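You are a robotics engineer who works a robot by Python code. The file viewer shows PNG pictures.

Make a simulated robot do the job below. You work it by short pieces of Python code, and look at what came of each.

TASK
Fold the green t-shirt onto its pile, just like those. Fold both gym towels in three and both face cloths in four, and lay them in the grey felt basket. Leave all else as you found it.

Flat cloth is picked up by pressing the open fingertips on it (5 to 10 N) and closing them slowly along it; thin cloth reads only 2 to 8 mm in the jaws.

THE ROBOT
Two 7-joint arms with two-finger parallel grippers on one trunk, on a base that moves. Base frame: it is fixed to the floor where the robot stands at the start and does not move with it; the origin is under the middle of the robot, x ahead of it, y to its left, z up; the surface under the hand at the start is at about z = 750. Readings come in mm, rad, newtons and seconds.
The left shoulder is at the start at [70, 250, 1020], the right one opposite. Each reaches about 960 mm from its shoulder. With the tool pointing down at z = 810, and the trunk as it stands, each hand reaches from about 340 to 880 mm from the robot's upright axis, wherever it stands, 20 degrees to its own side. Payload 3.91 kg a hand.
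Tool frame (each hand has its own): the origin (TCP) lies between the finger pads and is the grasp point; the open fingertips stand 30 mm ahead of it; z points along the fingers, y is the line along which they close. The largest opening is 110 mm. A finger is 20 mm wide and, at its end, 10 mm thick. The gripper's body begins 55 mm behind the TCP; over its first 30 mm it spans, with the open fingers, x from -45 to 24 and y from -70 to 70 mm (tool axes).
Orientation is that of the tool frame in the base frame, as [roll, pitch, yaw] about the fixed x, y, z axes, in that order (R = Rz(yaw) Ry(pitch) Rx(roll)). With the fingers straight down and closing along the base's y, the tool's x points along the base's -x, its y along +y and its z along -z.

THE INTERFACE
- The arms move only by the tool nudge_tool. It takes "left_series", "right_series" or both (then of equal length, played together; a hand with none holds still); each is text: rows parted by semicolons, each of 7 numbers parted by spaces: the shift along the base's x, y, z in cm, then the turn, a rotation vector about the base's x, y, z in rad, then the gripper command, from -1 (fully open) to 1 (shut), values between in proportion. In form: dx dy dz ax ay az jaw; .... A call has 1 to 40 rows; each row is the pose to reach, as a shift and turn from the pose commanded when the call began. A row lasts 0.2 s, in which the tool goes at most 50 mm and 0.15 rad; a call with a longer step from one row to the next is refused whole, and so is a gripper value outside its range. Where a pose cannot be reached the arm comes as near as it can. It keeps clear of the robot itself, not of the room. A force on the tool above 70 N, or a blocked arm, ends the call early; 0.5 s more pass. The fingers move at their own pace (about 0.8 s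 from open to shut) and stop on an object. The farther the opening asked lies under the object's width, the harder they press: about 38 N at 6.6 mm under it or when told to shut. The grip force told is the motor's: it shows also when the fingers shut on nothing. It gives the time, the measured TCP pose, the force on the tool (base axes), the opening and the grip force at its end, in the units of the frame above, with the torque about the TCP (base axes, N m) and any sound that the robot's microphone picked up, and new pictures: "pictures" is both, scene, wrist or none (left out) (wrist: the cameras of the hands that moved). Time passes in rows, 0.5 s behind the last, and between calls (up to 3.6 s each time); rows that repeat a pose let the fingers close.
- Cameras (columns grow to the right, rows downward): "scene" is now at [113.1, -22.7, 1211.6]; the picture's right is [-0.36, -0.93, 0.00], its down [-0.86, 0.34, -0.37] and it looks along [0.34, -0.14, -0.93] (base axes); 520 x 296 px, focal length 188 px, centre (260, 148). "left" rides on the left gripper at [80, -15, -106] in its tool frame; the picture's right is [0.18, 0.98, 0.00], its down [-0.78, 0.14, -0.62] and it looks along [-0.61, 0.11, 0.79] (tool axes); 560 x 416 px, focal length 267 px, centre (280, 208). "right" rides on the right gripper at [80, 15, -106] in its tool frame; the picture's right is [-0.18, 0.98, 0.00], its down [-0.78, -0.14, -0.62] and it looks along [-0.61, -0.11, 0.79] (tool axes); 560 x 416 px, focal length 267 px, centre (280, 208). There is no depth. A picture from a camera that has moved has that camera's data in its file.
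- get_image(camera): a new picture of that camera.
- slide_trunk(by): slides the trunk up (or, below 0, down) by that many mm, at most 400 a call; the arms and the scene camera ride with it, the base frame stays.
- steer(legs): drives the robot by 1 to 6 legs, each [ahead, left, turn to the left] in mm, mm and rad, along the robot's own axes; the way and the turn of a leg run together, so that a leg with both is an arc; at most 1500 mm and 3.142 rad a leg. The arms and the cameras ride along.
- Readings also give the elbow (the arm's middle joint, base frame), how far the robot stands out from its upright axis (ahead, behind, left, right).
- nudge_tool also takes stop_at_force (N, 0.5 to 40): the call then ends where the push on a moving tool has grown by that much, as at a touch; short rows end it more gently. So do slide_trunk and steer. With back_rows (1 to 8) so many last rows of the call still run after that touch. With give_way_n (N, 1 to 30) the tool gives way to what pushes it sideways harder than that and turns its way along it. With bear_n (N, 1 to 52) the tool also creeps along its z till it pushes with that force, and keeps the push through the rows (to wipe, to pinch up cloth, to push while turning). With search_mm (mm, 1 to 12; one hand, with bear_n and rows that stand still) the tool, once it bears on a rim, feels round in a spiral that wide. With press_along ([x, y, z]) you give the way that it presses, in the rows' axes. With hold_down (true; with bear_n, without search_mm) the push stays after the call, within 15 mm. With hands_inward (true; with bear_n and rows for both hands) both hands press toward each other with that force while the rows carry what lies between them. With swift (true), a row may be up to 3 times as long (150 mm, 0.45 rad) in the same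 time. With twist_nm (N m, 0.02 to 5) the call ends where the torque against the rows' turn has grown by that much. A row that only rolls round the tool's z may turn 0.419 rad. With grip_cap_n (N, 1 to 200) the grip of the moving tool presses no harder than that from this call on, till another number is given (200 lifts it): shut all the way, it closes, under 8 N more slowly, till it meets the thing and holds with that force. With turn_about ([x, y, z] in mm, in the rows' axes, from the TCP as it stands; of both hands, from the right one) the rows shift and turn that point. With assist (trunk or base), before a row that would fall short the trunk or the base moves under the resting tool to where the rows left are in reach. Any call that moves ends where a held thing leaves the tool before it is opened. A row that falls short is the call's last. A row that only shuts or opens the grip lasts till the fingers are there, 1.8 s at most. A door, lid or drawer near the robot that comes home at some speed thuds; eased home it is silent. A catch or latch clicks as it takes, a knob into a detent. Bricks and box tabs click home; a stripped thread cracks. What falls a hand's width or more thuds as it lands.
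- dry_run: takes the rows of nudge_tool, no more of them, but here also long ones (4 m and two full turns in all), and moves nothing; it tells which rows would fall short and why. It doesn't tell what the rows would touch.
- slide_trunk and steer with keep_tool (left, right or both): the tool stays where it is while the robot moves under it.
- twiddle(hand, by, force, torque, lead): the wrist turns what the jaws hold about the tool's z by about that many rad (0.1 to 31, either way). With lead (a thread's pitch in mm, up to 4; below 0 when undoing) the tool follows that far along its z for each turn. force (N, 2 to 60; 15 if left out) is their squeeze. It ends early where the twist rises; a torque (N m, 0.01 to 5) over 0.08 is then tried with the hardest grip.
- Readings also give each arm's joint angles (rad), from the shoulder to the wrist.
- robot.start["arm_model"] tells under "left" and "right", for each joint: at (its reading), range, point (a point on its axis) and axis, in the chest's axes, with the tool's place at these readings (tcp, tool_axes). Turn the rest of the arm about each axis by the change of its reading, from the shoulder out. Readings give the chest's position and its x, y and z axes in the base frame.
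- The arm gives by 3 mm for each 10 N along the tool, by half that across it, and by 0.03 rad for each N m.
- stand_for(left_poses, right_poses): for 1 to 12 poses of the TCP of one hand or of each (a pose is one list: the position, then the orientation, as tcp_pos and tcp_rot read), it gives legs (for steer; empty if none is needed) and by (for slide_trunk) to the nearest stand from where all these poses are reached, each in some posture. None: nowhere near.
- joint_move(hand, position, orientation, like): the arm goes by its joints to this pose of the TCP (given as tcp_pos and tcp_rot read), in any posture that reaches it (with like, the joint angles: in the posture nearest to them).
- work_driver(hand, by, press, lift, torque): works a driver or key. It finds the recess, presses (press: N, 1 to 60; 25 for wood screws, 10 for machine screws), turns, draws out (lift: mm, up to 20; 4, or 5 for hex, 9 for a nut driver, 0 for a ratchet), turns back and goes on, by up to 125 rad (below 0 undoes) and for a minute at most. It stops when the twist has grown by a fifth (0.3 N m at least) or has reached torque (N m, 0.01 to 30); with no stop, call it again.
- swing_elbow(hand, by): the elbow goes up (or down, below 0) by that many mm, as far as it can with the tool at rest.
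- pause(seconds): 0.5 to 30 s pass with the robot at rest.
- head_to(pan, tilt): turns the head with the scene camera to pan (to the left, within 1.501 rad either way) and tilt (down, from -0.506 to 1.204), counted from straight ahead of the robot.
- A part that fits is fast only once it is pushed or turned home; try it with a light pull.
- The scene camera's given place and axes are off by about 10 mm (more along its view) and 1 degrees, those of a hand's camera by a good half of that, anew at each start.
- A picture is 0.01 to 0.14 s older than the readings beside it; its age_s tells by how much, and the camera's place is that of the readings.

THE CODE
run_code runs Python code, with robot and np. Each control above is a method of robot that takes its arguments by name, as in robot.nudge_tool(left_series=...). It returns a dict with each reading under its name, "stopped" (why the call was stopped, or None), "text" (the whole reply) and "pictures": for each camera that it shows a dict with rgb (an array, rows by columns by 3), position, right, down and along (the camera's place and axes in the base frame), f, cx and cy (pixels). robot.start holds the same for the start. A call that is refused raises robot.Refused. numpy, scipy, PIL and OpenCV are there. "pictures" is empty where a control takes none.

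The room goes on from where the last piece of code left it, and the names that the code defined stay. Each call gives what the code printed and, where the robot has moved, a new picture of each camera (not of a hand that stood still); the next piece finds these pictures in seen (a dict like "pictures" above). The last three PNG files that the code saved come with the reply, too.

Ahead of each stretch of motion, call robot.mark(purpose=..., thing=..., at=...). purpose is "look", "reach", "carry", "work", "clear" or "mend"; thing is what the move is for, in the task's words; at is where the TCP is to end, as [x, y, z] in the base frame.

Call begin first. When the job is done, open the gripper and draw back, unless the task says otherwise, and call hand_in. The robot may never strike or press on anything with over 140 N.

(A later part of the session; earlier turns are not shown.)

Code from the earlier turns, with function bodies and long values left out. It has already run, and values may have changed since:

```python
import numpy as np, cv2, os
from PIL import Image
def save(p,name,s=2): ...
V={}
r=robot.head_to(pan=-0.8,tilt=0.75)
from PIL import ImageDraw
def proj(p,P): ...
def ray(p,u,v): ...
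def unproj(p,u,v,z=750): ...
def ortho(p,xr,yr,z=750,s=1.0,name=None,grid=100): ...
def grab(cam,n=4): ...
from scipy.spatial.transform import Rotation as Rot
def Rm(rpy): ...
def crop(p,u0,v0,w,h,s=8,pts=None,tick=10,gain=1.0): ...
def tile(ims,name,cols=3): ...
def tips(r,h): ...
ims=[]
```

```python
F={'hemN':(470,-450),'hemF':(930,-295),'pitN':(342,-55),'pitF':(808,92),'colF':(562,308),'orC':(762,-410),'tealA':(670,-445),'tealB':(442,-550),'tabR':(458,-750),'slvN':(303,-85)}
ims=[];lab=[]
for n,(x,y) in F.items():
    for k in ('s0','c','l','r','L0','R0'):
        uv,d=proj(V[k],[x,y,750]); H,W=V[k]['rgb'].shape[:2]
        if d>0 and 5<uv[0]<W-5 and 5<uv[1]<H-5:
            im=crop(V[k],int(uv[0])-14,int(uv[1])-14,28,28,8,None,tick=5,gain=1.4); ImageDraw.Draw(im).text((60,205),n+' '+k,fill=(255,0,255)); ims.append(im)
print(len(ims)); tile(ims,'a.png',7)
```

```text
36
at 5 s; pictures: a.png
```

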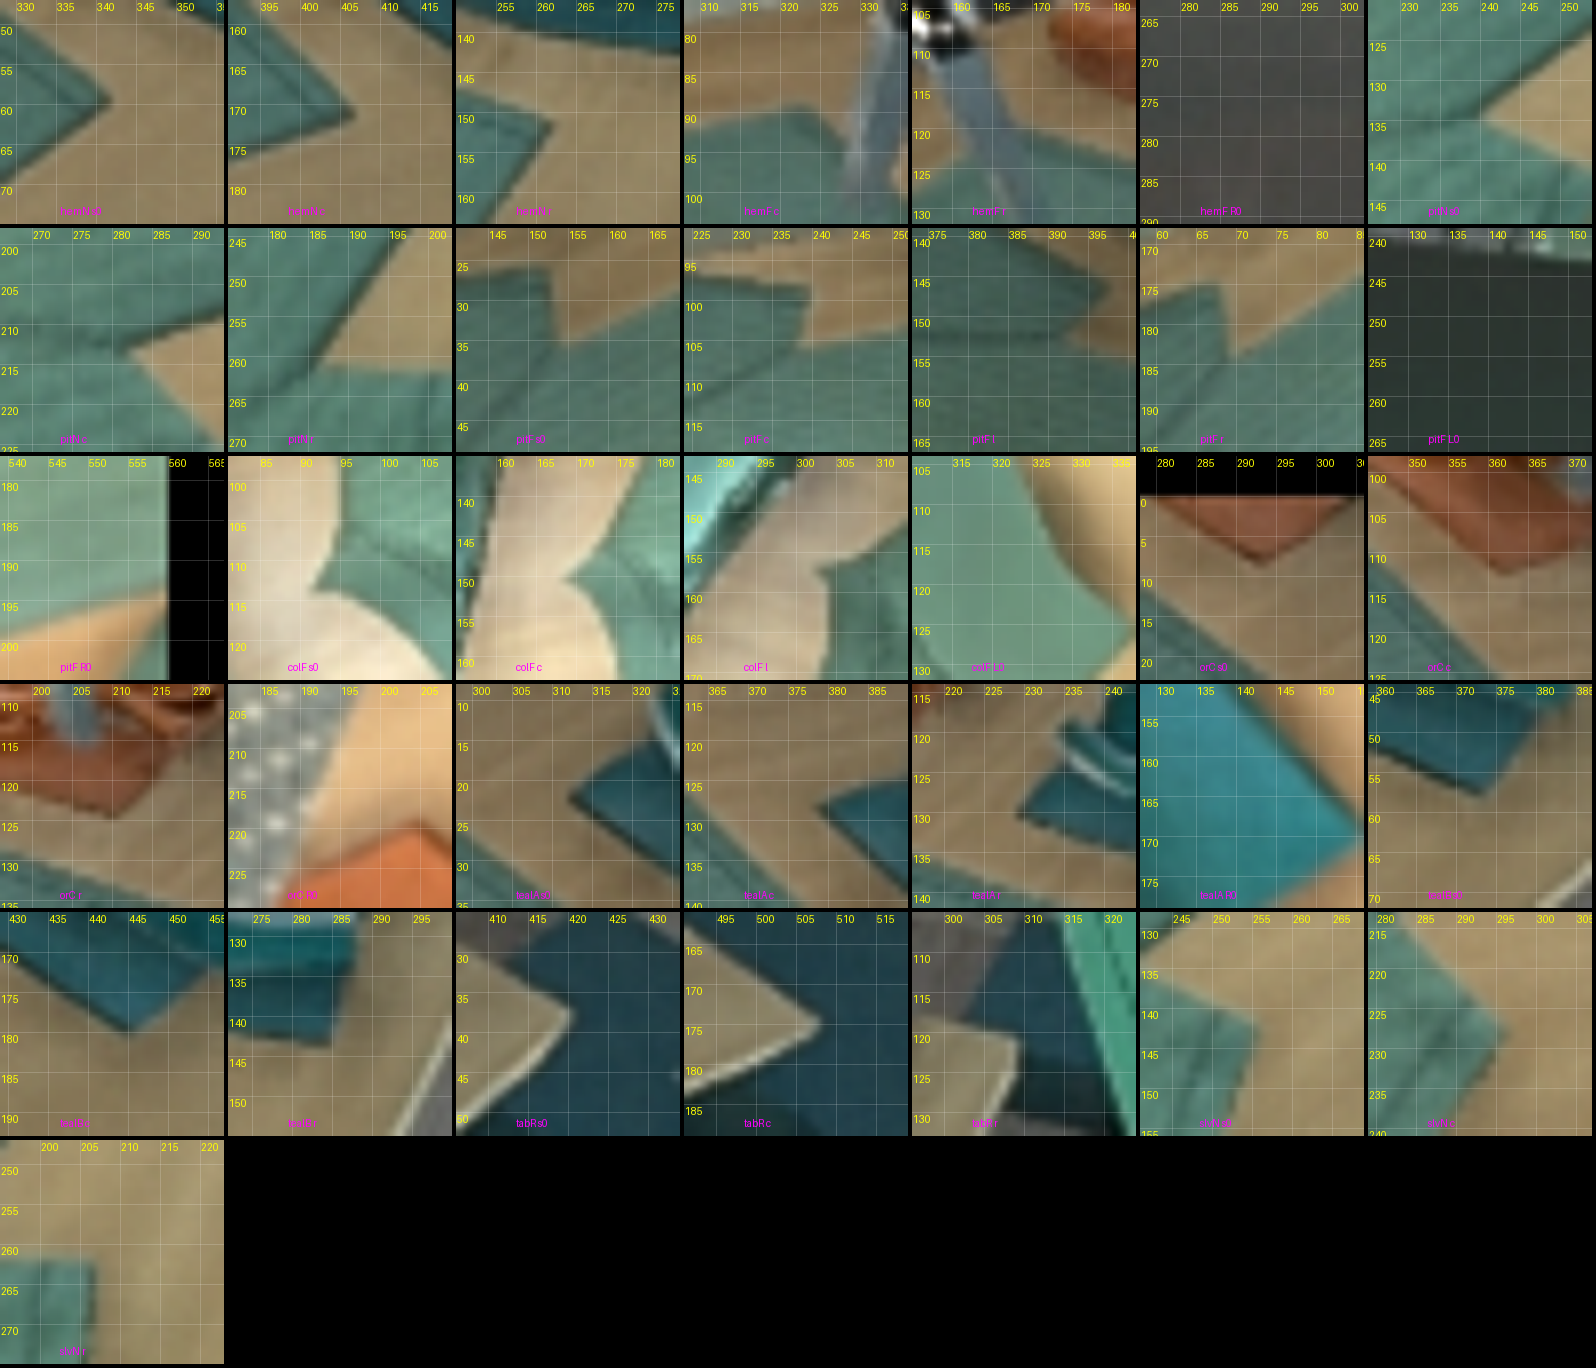

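```python
from scipy.optimize import least_squares
OBS={'hemN':{'s0':(342.1,59.5),'c':(407,172.4),'r':(262.4,151.2)},
'pitN':{'s0':(239.5,135),'c':(281.8,213.5),'r':(185.8,262.1)},
'pitF':{'s0':(153.8,36),'c':(238.1,106.2),'l':(391.8,152.7),'r':(69.1,184.5)},
'colF':{'s0':(91.1,113.8),'c':(168.4,150.5),'l':(302.2,157.2),'L0':(337.5,125.5)},
'orC':{'s0':(293.2,8.7),'c':(362.1,112.9),'r':(210.5,125),'R0':(205,219)},
'tealA':{'s0':(311.9,22.1),'c':(378.4,128.4),'r':(228.9,130.5),'R0':(157,169.6)},
'tealB':{'s0':(373.2,58.1),'c':(445.2,180.5),'r':(284.9,144)},
'tabR':{'s0':(421,37.8),'c':(508.5,174.8),'r':(309.5,120.5)},
'slvN':{'s0':(256.1,142.2),'c':(296.7,228),'r':(207,262.3)}}
TL=tips(r,'left'); TR=tips(r,'right')
KN=[('L0',TL[0],(184.3,169),.7),('L0',TL[1],(183.2,138),.7),('L0',TL[2],(370.8,197),.7),('L0',TL[3],(383.5,170.5),.7),
('R0',TR[0],(201.5,192),1),('R0',TR[1],(190,166),1),('R0',TR[2],(382,163),1),('R0',TR[3],(382.5,132),1.5),
('c',TL[3],(148.3,125.3),1.3),('c',TL[2],(151,120.7),1.3),('c',TL[1],(188.3,124.7),1.5),('c',TR[1],(371,103.5),1.5),('c',TR[3],(333,103),2),
('l',TL[3],(304.8,130.5),1.3),('l',TL[2],(308.6,128.3),1.3),('l',TL[1],(340,148.5),2),('r',TR[1],(206,116.5),1.5),('r',TR[3],(174.3,132),1.5),
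('s0',TL[3],(39.5,88),1.5),('s0',TL[2],(40,81),1.5),('s0',TL[1],(96,72),2)]
def corr(p,c):
    A=np.stack([p['right'],p['down'],p['along']],1).astype(float)
    q=dict(p); q['position']=np.asarray(p['position'])+A@c[:3]; B=A@Rot.from_rotvec(c[3:6]).as_matrix()
    q['right'],q['down'],q['along']=B.T
    if len(c)>6: q['f']=p['f']*(1+c[6])
    return q
def camof(k): return {'L':'left','R':'right'}.get(k[0],'scene')
names=list(OBS)
def res(x,ret=False):
    C={'scene':x[0:7],'left':x[7:14],'right':x[14:21]}; z=x[21]; o=[]
    W={k:corr(V[k],C[camof(k)]) for k in V}
    for i,n in enumerate(names):
        P=[x[22+2*i],x[23+2*i],z+(0 if n=='tabR' else 2)]
        for k,uv in OBS[n].items(): o+=list((proj(W[k],P)[0]-uv)/(0.5 if camof(k)=='scene' else 2))
    for k,P,uv,s in KN: o+=list((proj(W[k],P)[0]-uv)/s)
    for c,s in((x[0:7],1),(x[7:14],.6),(x[14:21],.6)): o+=list(c/np.array([8*s,8*s,12*s,.015*s,.015*s,.015*s,.0001]))
    o.append((z-750)/6)
    return np.array(o)
x0=np.r_[np.zeros(21),750,np.array([F[n] for n in names]).ravel()]
S=least_squares(res,x0,x_scale='jac'); x=S.x
np.set_printoptions(suppress=True,precision=3,linewidth=160)
print(S.cost,x[:7],x[7:14],x[14:21],x[21]); print(dict(zip(names,x[22:].reshape(-1,2).round(0).tolist()))); print(S.fun.round(1))
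CAL={'scene':x[0:6],'left':x[7:13],'right':x[14:20]}
```

```text
17.259198980538645 [ 2.179 -9.934  8.274  0.005 -0.016 -0.001  0.   ] [-1.623  1.65   7.299 -0.006 -0.002  0.001  0.   ] [-2.409  5.178  1.776 -0.003 -0.008  0.005 -0.   ] 750.0750528791914
{'hemN': [487.0, -445.0], 'pitN': [354.0, -52.0], 'pitF': [825.0, 103.0], 'colF': [572.0, 322.0], 'orC': [774.0, -406.0], 'tealA': [682.0, -436.0], 'tealB': [456.0, -540.0], 'tabR': [477.0, -744.0], 'slvN': [318.0, -87.0]}
[ 0.2  0.4  0.3 -1.3  0.2  1.1 -0.2 -0.4 -0.2  0.4  0.2 -0.1 -0.  -0.3  0.1 -0.7 -0.3  0.8 -0.1  0.1  0.4 -0.1 -0.5  0.3  0.4 -0.2  0.3  0.1  0.2  0.1 -0.9
  0.1  0.3 -0.5 -0.4 -0.   0.1  0.  -0.  -0.2 -0.2  0.2 -0.3 -0.1  0.1  0.2 -0.2  0.2 -0.  -0.6 -0.2 -0.6  0.1  0.1  0.1  0.7  0.2 -0.5 -0.2 -0.1  0.2  0.4
  0.7  1.6 -0.1 -1.5 -1.   1.3  0.3 -1.2  0.7  0.7 -0.3 -0.9 -0.5  0.8  0.4 -0.5  0.1  0.2  0.2  0.2 -0.4  0.3  0.5 -0.1 -0.1  0.3  0.2  0.4  0.2  0.  -1.2
 -0.1  0.1 -0.  -0.7 -0.1  0.5 -0.3  0.5 -0.2 -1.2  0.2  0.3 -1.2  0.7  0.3 -1.  -0.   0.  -0.3  0.3  1.  -0.7 -0.2  0.2  0.  -0.5  1.1  0.2 -0.3 -0.8  0.6
 -0.   0. ]
at 5 s; pictures: none, as the robot has not moved
```

```python
def C(p,cam='scene'): return corr(p,CAL[cam])
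W={k:C(V[k],camof(k)) for k in V}
e1=unproj(W['c'],508.5,174.8); e2=unproj(W['c'],820/3,815/3); e3=unproj(W['r'],680/3,870/3)
print(e1,e2,e3,np.degrees(np.arctan2(e1[0]-e2[0],e2[1]-e1[1])))
TH=np.arctan2(e1[0]-e2[0],e2[1]-e1[1]); 
RT=Rot.from_euler('z',TH).as_matrix()
def T2B(P): return np.asarray(P,float)@RT.T
def B2T(P): return np.asarray(P,float)@RT
def toT(p):
    q=dict(p)
    for k in('position','right','down','along'): q[k]=B2T(p[k])
    return q
WT={k:toT(W[k]) for k in W}
ortho(WT['c'],(100,1000),(-950,750),s=0.95,name='a.png',grid=50)
ortho(WT['l'],(100,1000),(-200,950),s=1.1,name='b.png',grid=50)
ortho(WT['s0'],(100,1000),(-950,550),s=1.0,name='c.png',grid=50)
def tri(obs):
    A=np.zeros((3,3)); b=np.zeros(3)
    for p,(u,v) in obs:
        d=ray(p,u,v); d/=np.linalg.norm(d); M=np.eye(3)-np.outer(d,d); A+=M; b+=M@p['position']
    P=np.linalg.solve(A,b); return P,[np.round(proj(p,P)[0]-uv,1).tolist() for p,uv in obs]
print('sill corner',tri([(WT['c'],(977/3,157/3)),(WT['r'],(452/3,268/3))]))
for n in names: print(n,B2T([*x[22+2*names.index(n):24+2*names.index(n)],750]).round())
```

```text
[ 477.71  -743.705  750.   ] [225.293 -25.23  750.   ] [243.825 -87.095 750.   ] 19.35763646163286
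sill corner (array([ 922.579, -642.902,  860.017]), [[0.0, 1.6], [-1.0, -1.4]])
hemN [ 312. -581.  750.]
pitN [ 317. -166.  750.]
pitF [ 813. -176.  750.]
colF [646. 114. 750.]
orC [ 596. -639.  750.]
tealA [ 499. -638.  750.]
tealB [ 251. -660.  750.]
tabR [ 204. -860.  750.]
slvN [ 271. -187.  750.]
at 5 s; pictures: a.png, b.png, c.png
```

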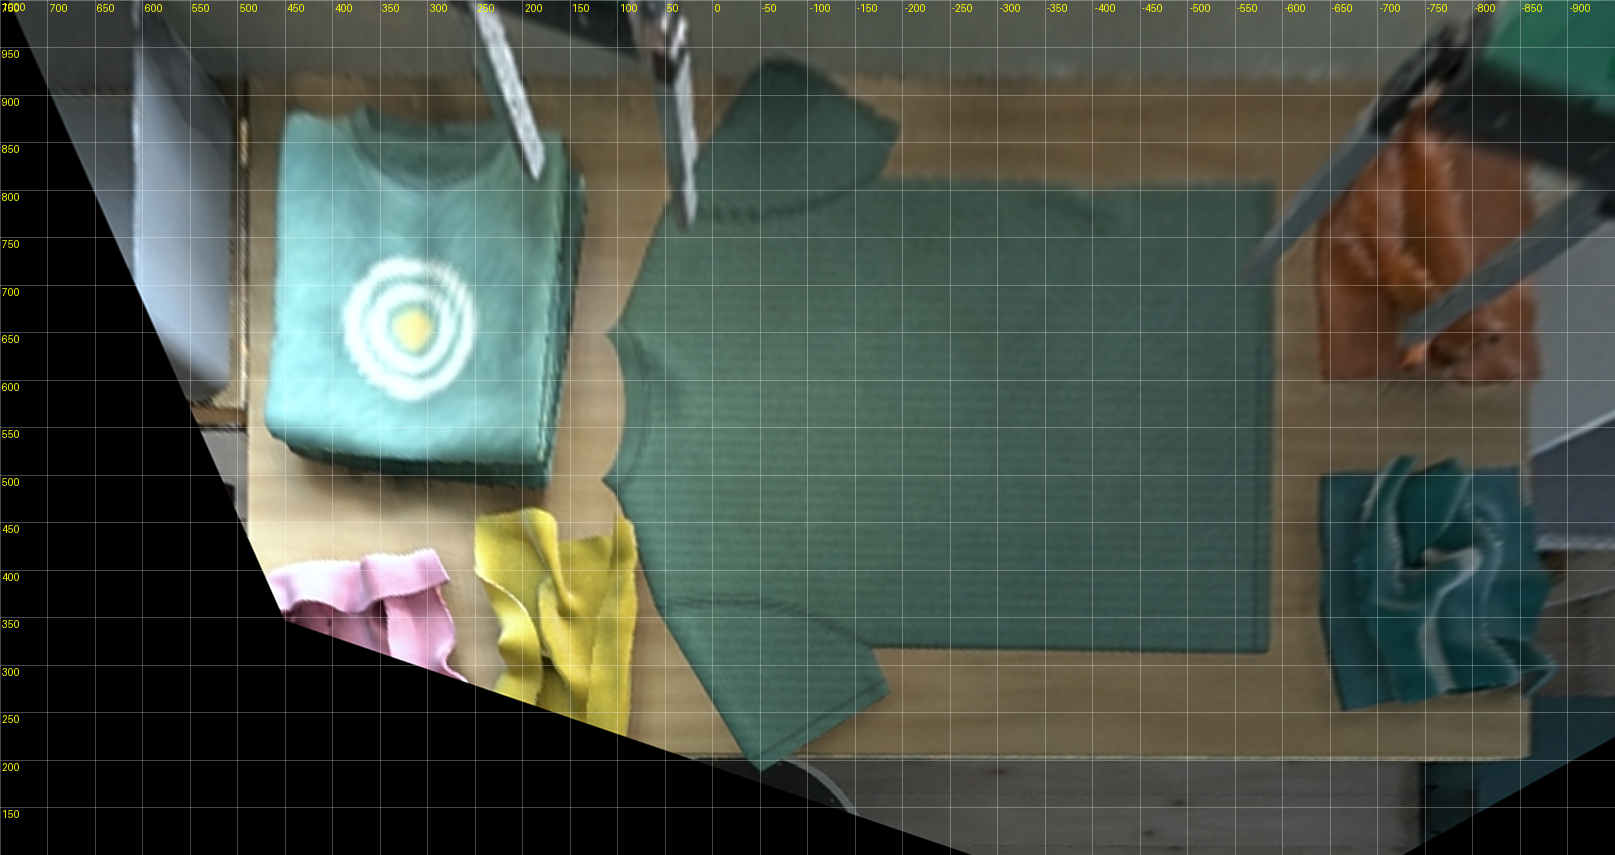

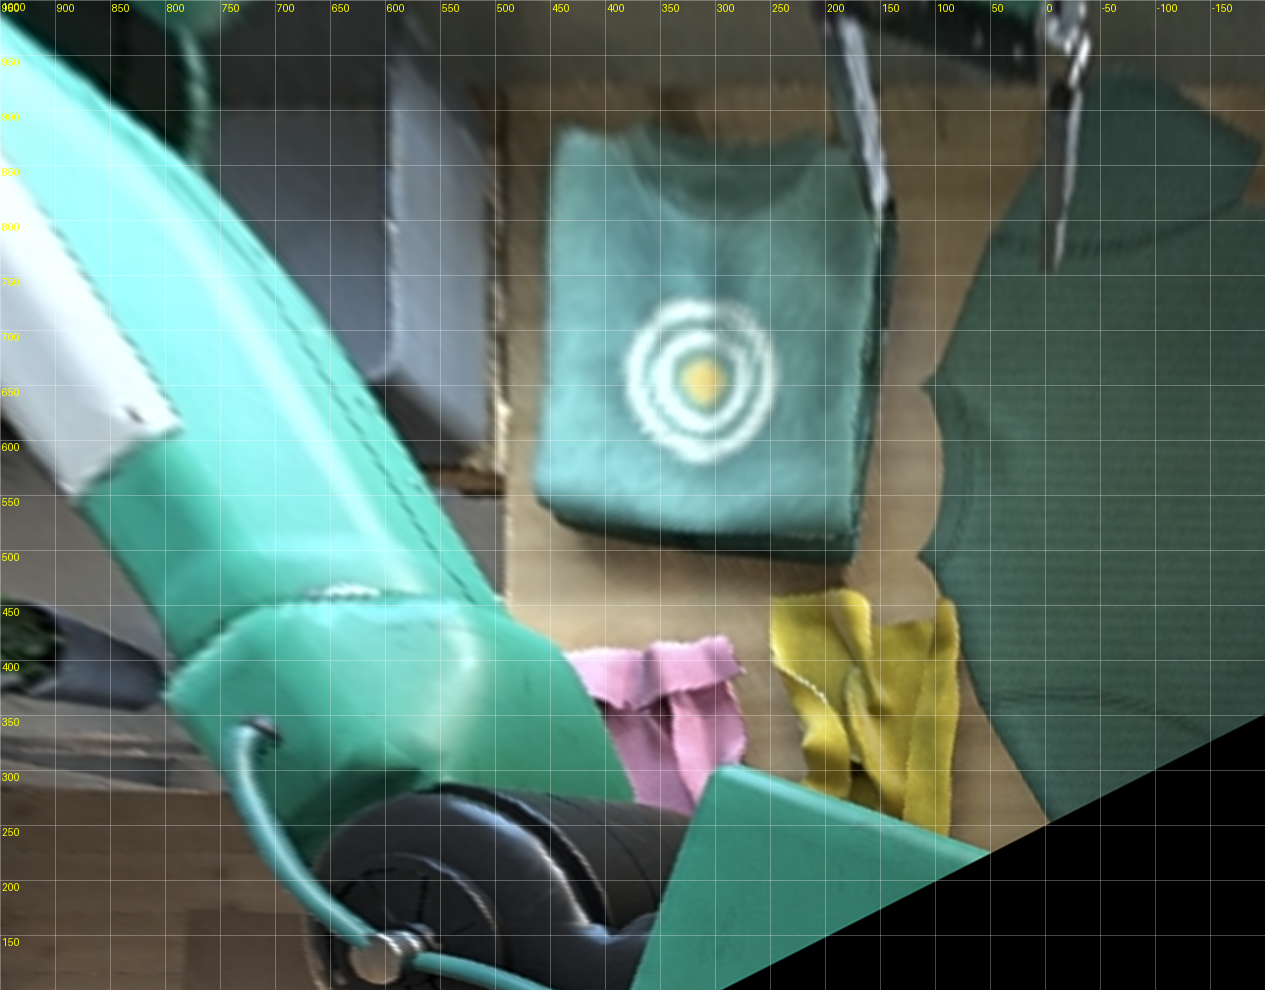

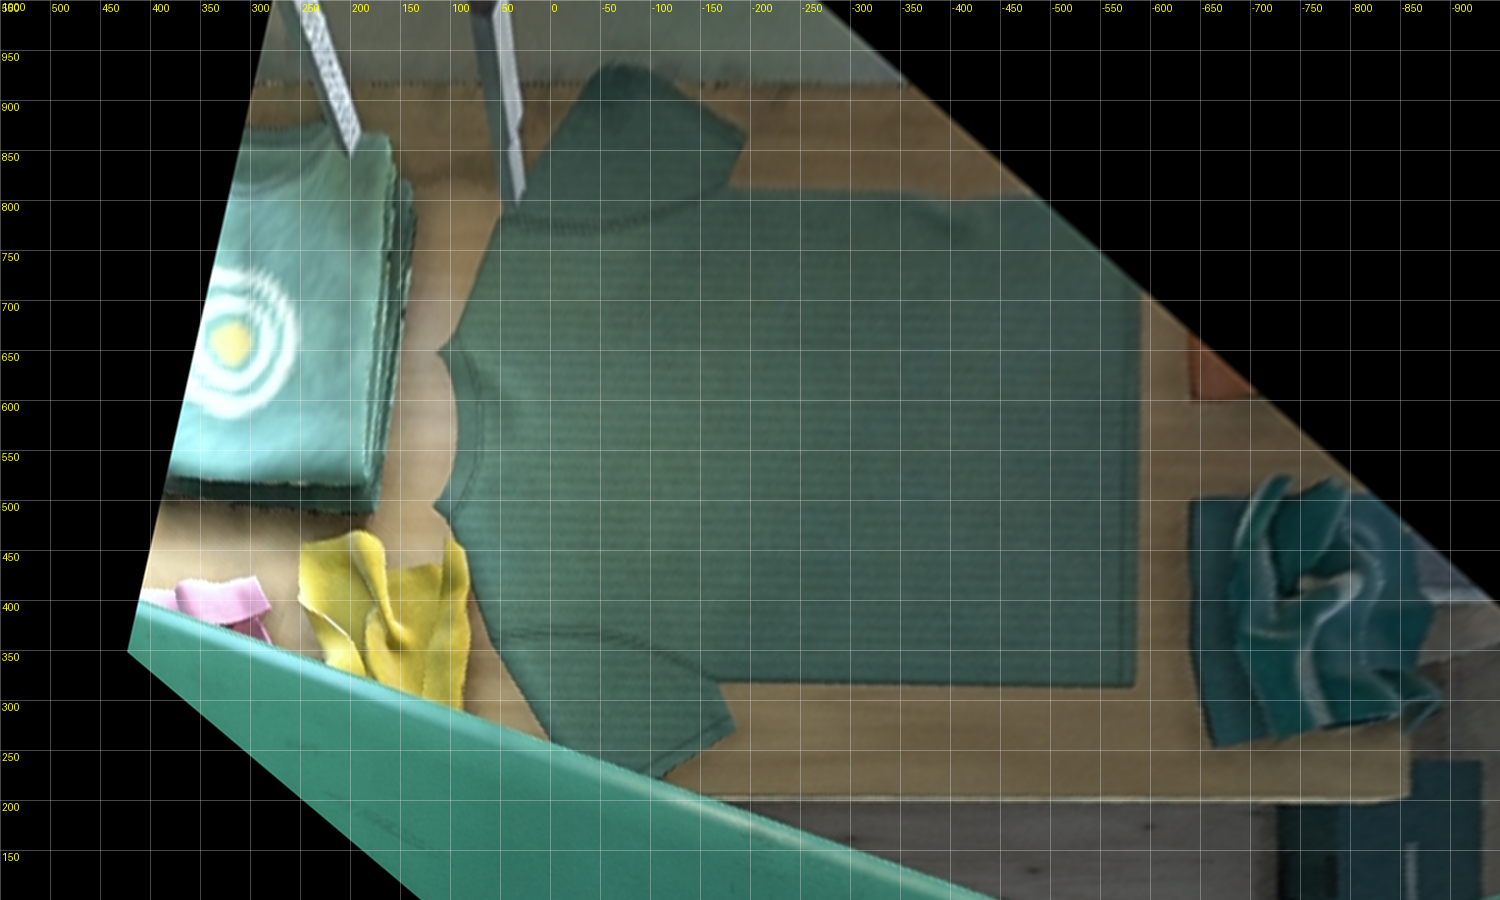

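```python
from scipy.spatial.transform import Slerp
from scipy.interpolate import PchipInterpolator
ST={'r':r}
def upd(q):
    if 'left_tcp_pos' in q: ST['r']=q
    return q
def pose(h):
    q=ST['r']; return B2T(q[h+'_tcp_pos']), RT.T@Rm(q[h+'_tcp_rot'])
R0=np.diag([-1.,1,-1])
def ori(yaw=0,tilt=0,tdir=0):
    # yaw (deg) about vertical; then lean so that the fingers point by tilt toward heading tdir (table axes)
    t=np.radians(tdir); ax=np.array([np.sin(t),-np.cos(t),0])
    return Rot.from_rotvec(ax*np.radians(tilt)).as_matrix()@Rot.from_euler('z',yaw,degrees=True).as_matrix()@R0
def tip(h):
    P,R=pose(h); return P+R[:,2]*30
def jaw(w): return float(np.clip(1-2*w/110,-1,1))
JW={'left':110.,'right':110.}
def series(h,seq,base=None):
    P0,Ra=base or pose(h); o=[]
    for t,R,w in seq:
        P=np.asarray(t,float)-R[:,2]*30
        d=T2B(P-P0)/10; rv=T2B(Rot.from_matrix(R@Ra.T).as_rotvec())
        o.append(' '.join('%.3f'%v for v in d)+' '+' '.join('%.4f'%v for v in rv)+' %.3f'%jaw(w))
    return '; '.join(o)
def basepose():
    x_,y_,h_=ST['r']['robot x, y, heading']; P=B2T([x_,y_,0]); return P[0],P[1],h_-TH
def asif(seq,stand):
    a,b,hd=basepose(); Rr=Rot.from_euler('z',hd-stand[2]).as_matrix()
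    return [(Rr@(np.asarray(t,float)-[stand[0],stand[1],0])+[a,b,0],Rr@R,w) for t,R,w in seq]
def dry(L=None,R=None,stand=None):
    kw={}
    for h,s in(('left',L),('right',R)):
        if s is not None: kw[h+'_series']=series(h,asif(s,stand) if stand else s)
    try: return robot.dry_run(**kw)
    except robot.Refused as e: return {'text':'REFUSED '+str(e)}
print(basepose())
for a0 in(-20,-80):
  for sg in(1,-1):
    L=[((250,-110,800),ori(90*sg),50),((250,-110,750),ori(90*sg),50),((425,-110,920),ori(90*sg,20,180),0),((600,-110,765),ori(90*sg,38,180),0)]
    R=[((335,-565,800),ori(-90*sg),50),((335,-565,750),ori(-90*sg),50),((425,-565,840),ori(-90*sg,20,180),0),((520,-565,765),ori(-90*sg,38,180),0)]
    print(a0,sg,dry(L,R,(a0,-335,0))['text'])
  L=[((850,-90,800),ori(0,25,0),50),((850,-90,750),ori(0,25,0),50),((705,-90,890),ori(0,35,0),0),((560,-90,765),ori(0,35,0),0)]
  R=[((790,-560,800),ori(0,0,0),50),((790,-560,750),ori(0,0,0),50),((705,-560,840),ori(0,20,0),0),((610,-560,765),ori(0,35,0),0)]
  print(a0,'far',dry(L,R,(a0,-335,0))['text'])
```

```text
(np.float64(-1.1321615933650397), np.float64(0.39775636576821), np.float64(-0.3418544916595984))
-20 1 left hand would fall short: row 1, 2, 3 (row 1: joint 4 at its end (1 is at the shoulder); short by 82.0 mm and 0.419 rad; another posture of the arm reaches the last pose; with assist the robot looks for a place from which the rows are in reach)
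-20 -1 left hand would fall short: row 1, 2, 3 (row 1: joint 4 at its end (1 is at the shoulder); short by 82.0 mm and 0.419 rad; another posture of the arm reaches the last pose; with assist the robot looks for a place from which the rows are in reach)
-20 far every row is in reach
-80 1 left hand would fall short: row 1, 2 (row 1: joint 4 at its end (1 is at the shoulder); short by 20.0 mm and 0.122 rad; another posture of the arm reaches the last pose; with assist the robot looks for a place from which the rows are in reach)
-80 -1 left hand would fall short: row 1, 2 (row 1: joint 4 at its end (1 is at the shoulder); short by 20.0 mm and 0.122 rad; another posture of the arm reaches the last pose; with assist the robot looks for a place from which the rows are in reach)
-80 far right hand would fall short: row 1, 2 (row 1: the arm is stretched; short by 28.0 mm and 0.0 rad; another posture of the arm reaches the last pose; with assist the robot looks for a place from which the rows are in reach)
at 5 s; pictures: scene
```

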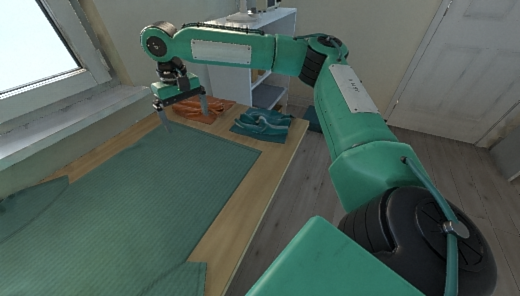

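```python
def asif(seq,stand):
    a,b,hd=basepose(); Rr=Rot.from_euler('z',hd-stand[2]).as_matrix(); dz=stand[3] if len(stand)>3 else 0
    return [(Rr@(np.asarray(t,float)-[stand[0],stand[1],dz])+[a,b,0],Rr@R,w) for t,R,w in seq]
for a0,dz in((-20,180),(-20,250),(-50,150),(-50,200)):
  for sg in(1,-1):
    L=[((250,-110,800),ori(90*sg),50),((250,-110,750),ori(90*sg),50),((425,-110,920),ori(90*sg,20,180),0),((600,-110,765),ori(90*sg,38,180),0)]
    R=[((335,-565,800),ori(-90*sg),50),((335,-565,750),ori(-90*sg),50),((425,-565,840),ori(-90*sg,20,180),0),((520,-565,765),ori(-90*sg,38,180),0)]
    print(a0,dz,sg,dry(L,R,(a0,-335,0,dz))['text'])
  L=[((850,-90,800),ori(0,25,0),50),((850,-90,750),ori(0,25,0),50),((705,-90,890),ori(0,35,0),0),((560,-90,765),ori(0,35,0),0)]
  R=[((790,-560,800),ori(0,20,0),50),((790,-560,750),ori(0,20,0),50),((705,-560,840),ori(0,20,0),0),((610,-560,765),ori(0,35,0),0)]
  q=dry(L,R,(a0,-335,0,dz)); print(a0,'far',q['text'])
print(q.keys())
```

```text
-20 180 1 left hand would fall short: row 1 (row 1: joint 4 at its end (1 is at the shoulder); short by 48.0 mm and 0.192 rad; another posture of the arm reaches the last pose; with assist the robot looks for a place from which the rows are in reach)
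-20 180 -1 left hand would fall short: row 1 (row 1: joint 4 at its end (1 is at the shoulder); short by 48.0 mm and 0.192 rad; another posture of the arm reaches the last pose; with assist the robot looks for a place from which the rows are in reach)
-20 far every row is in reach
-20 250 1 every row is in reach
-20 250 -1 every row is in reach
-20 far left hand would fall short: row 2 (row 2: the arm is stretched; short by 8.0 mm and 0.0 rad; another posture of the arm reaches the last pose; with assist the robot looks for a place from which the rows are in reach)
-50 150 1 left hand would fall short: row 1 (row 1: joint 4, 7 at its end (1 is at the shoulder); short by 10.0 mm and 0.035 rad; another posture of the arm reaches the last pose; with assist the robot looks for a place from which the rows are in reach)
-50 150 -1 left hand would fall short: row 1 (row 1: joint 4 at its end (1 is at the shoulder); short by 10.0 mm and 0.035 rad; another posture of the arm reaches the last pose; with assist the robot looks for a place from which the rows are in reach)
-50 far every row is in reach
-50 200 1 every row is in reach
-50 200 -1 every row is in reach
-50 far left hand would fall short: row 2 (row 2: the arm is stretched; short by 36.0 mm and 0.0 rad; another posture of the arm reaches the last pose; with assist the robot looks for a place from which the rows are in reach)
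dict_keys(['stopped', 'text', 'left hand would fall short', 'pictures'])
at 5 s; pictures: scene
```

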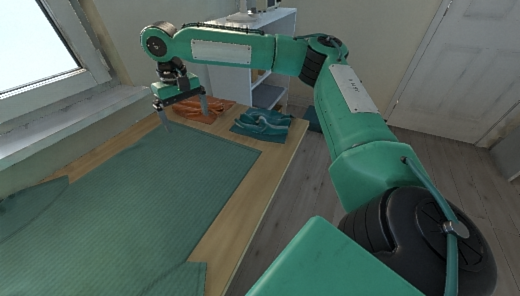

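```python
def drive(a,b,hd=0.0,**kw):
    a0,b0,h0=basepose(); dth=hd-h0; d=np.array([a-a0,b-b0]); m=h0+dth/2
    v=np.array([[np.cos(m),np.sin(m)],[-np.sin(m),np.cos(m)]])@d/np.sinc(dth/2/np.pi)
    q=upd(robot.steer(legs=[[float(v[0]),float(v[1]),float(dth)]],**kw)); print('drive',q['stopped'],np.round(basepose(),3)); return q
def mark(purpose,thing,at): robot.mark(purpose=purpose,thing=thing,at=[float(v) for v in T2B(at)])
def look(cam='scene',n=4): return toT(C(grab(cam,n),cam))
mark('reach','green t-shirt',(255,-110,780))
drive(-35,-335,0)
q=upd(robot.slide_trunk(by=220,keep_tool='both')); print(q['stopped'])
q=upd(robot.head_to(pan=0.0,tilt=0.95)); print(q['text'])
S1=look(); save(S1,'a.png',3); ortho(S1,(100,1000),(-950,750),s=0.95,name='b.png',grid=50)
```

```text
drive None [ -31.891 -342.385    0.003]
None
t: 12.4
left_tcp_pos: [519.0, 98.9, 919.6]
left_tcp_rot: [-3.138, -0.007, -2.798]
left_ft_force: [-0.2, -0.3, 0.3]
left_moment: [0.04, -0.02, -0.01]
left_gripper_width: 110.2
left_gripper_force: 0.0
left_joint angles: [1.426, 0.89, -1.714, 1.836, 1.417, -1.349, 0.974]
left_elbow: [213.0, 295.0, 1196.0]
right_tcp_pos: [748.6, -369.6, 946.9]
right_tcp_rot: [-3.142, -0.002, -2.801]
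right_ft_force: [0.0, 0.0, -0.2]
right_moment: [0.0, 0.01, 0.0]
right_gripper_width: 110.2
right_gripper_force: 0.0
right_joint angles: [1.525, 0.791, -1.758, 1.655, 1.517, -1.353, 0.873]
right_elbow: [598.9, -701.8, 1220.0]
trunk travel left (down, up): [-675.0, 265.0]
robot x, y, heading: [83.5, -333.8, 0.341]
stands out: [670.0, 290.0, 620.0, 600.0]
chest position: [86.4, -331.9, 1237.1]
chest axes: [[0.9427, 0.3336, -0.0041], [-0.3336, 0.9427, -0.0001], [0.0038, 0.0014, 1.0]]
head pan, tilt: [0.0, 0.948]
at 12 s; pictures: scene, right, left, a.png, b.png
```

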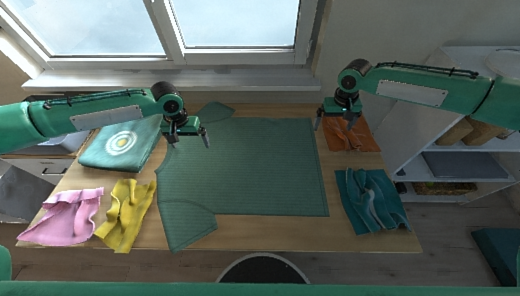

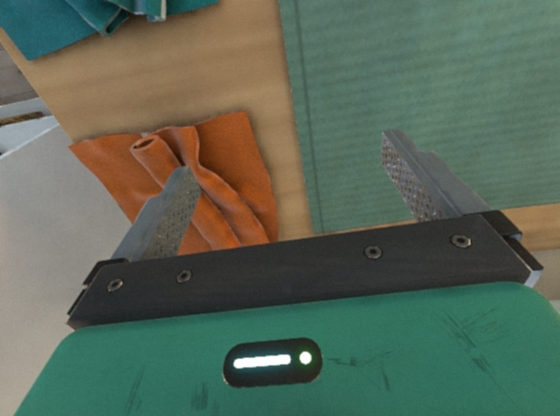

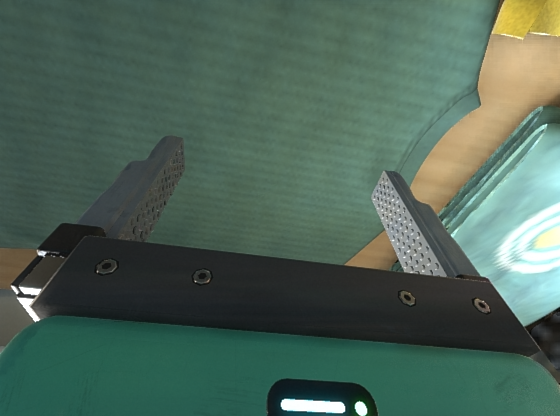

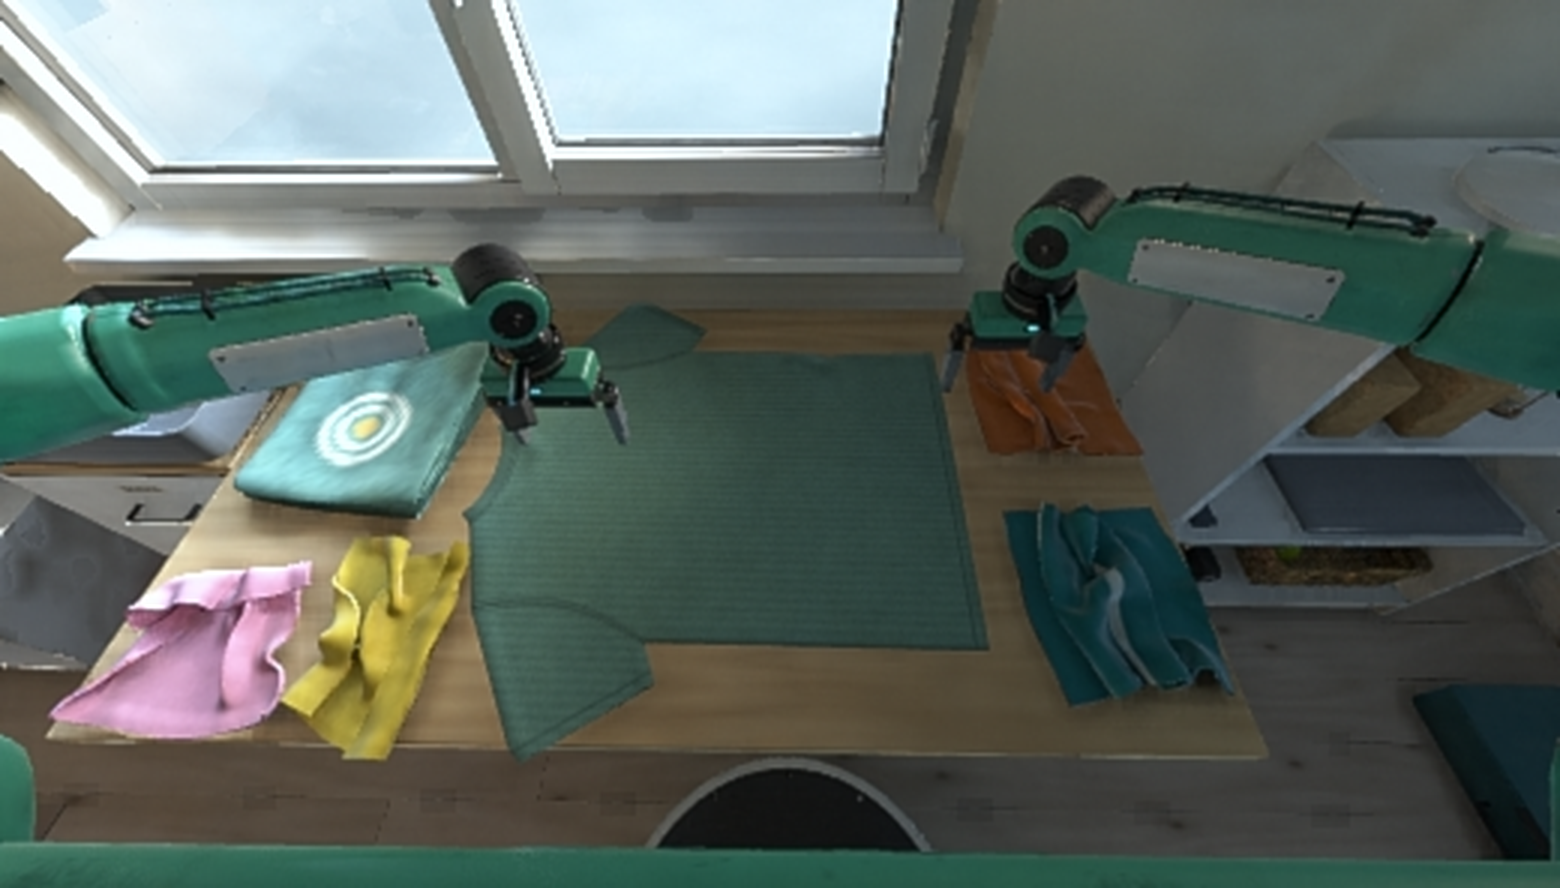

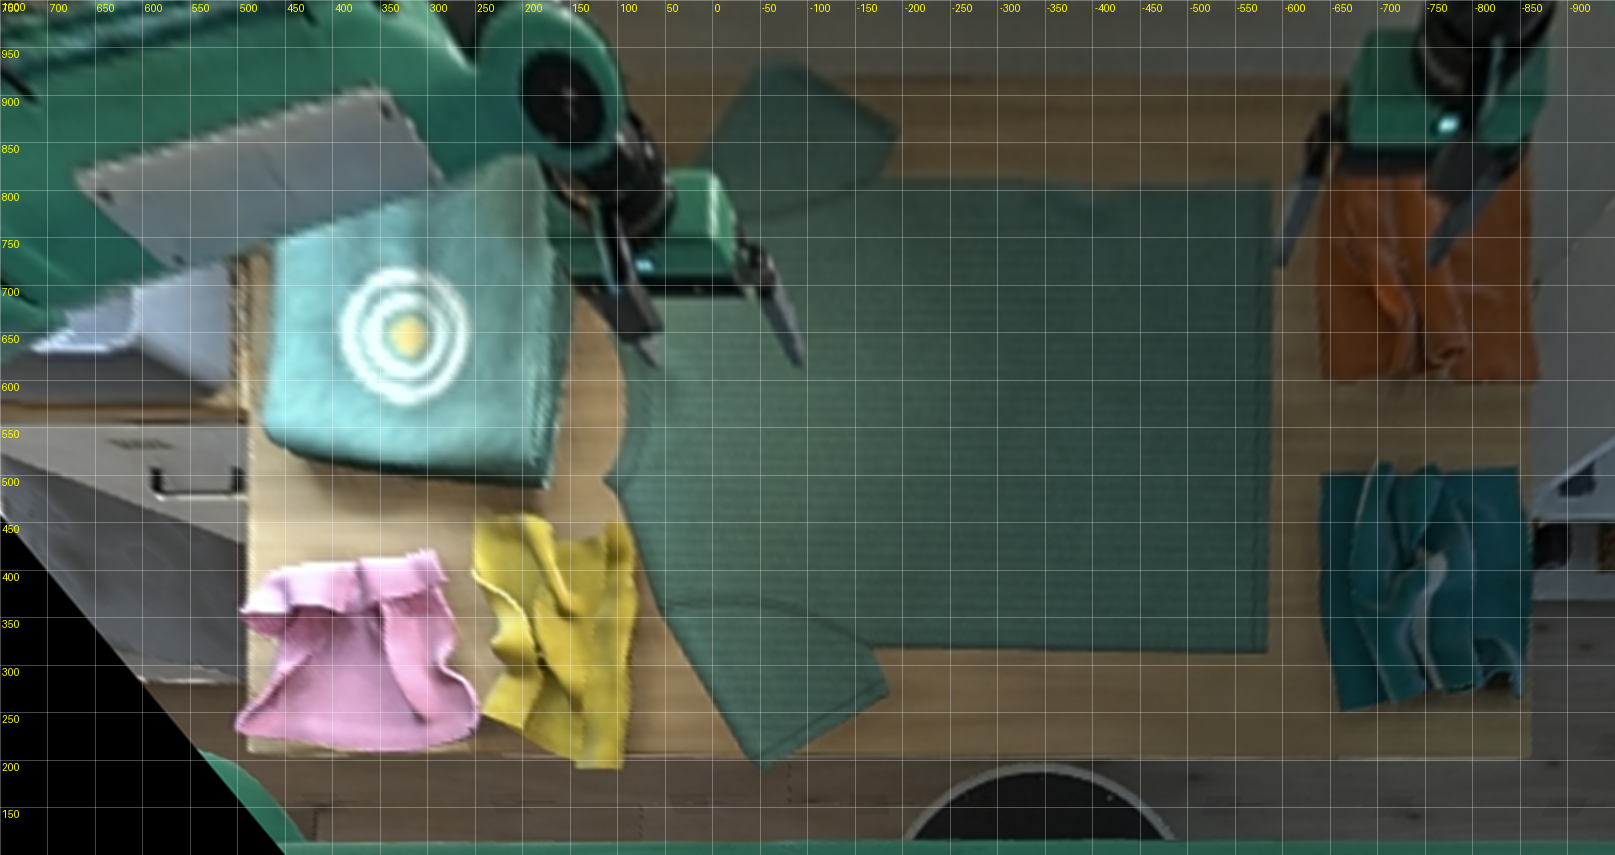

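```python
print('sill',tri([(WT['c'],(977/3,157/3)),(WT['r'],(452/3,268/3)),(S1,(962/3,258/3))]))
print('print centre',tri([(WT['c'],(309/3,494/3)),(WT['l'],(766/3,422/3)),(S1,(365/3,427/3))]))
print('shelf plate front right',tri([(WT['c'],(1452/3,343/3)),(WT['r'],(862/3,265/3)),(S1,(1545/3,543/3))]))
L1=look('left'); R1=look('right')
ims=[ortho(p,(430,930),(100,550),z=782,s=1.5,name='t.png',grid=50) for p in (WT['c'],WT['l'],S1,WT['L0'],L1)]
tile(ims[:4],'a.png',2)
tile([crop(L1,380,80,180,200,5,tick=20),crop(WT['L0'],330,0,180,260,4,tick=20)],'b.png',2)
ortho(R1,(450,900),(-950,-450),s=2,name='c.png',grid=50)
```

```text
sill (array([ 897.899, -624.451,  872.891]), [[0.1, 1.4], [-1.6, -1.4], [0.3, 0.5]])
print centre (array([628.957, 298.593, 774.816]), [[-0.4, 0.3], [0.3, 0.0], [0.1, -0.1]])
shelf plate front right (array([  631.674, -1854.918,   395.141]), [[0.2, -0.1], [-0.0, 0.1], [0.0, -0.0]])
at 12 s; pictures: a.png, b.png, c.png
```

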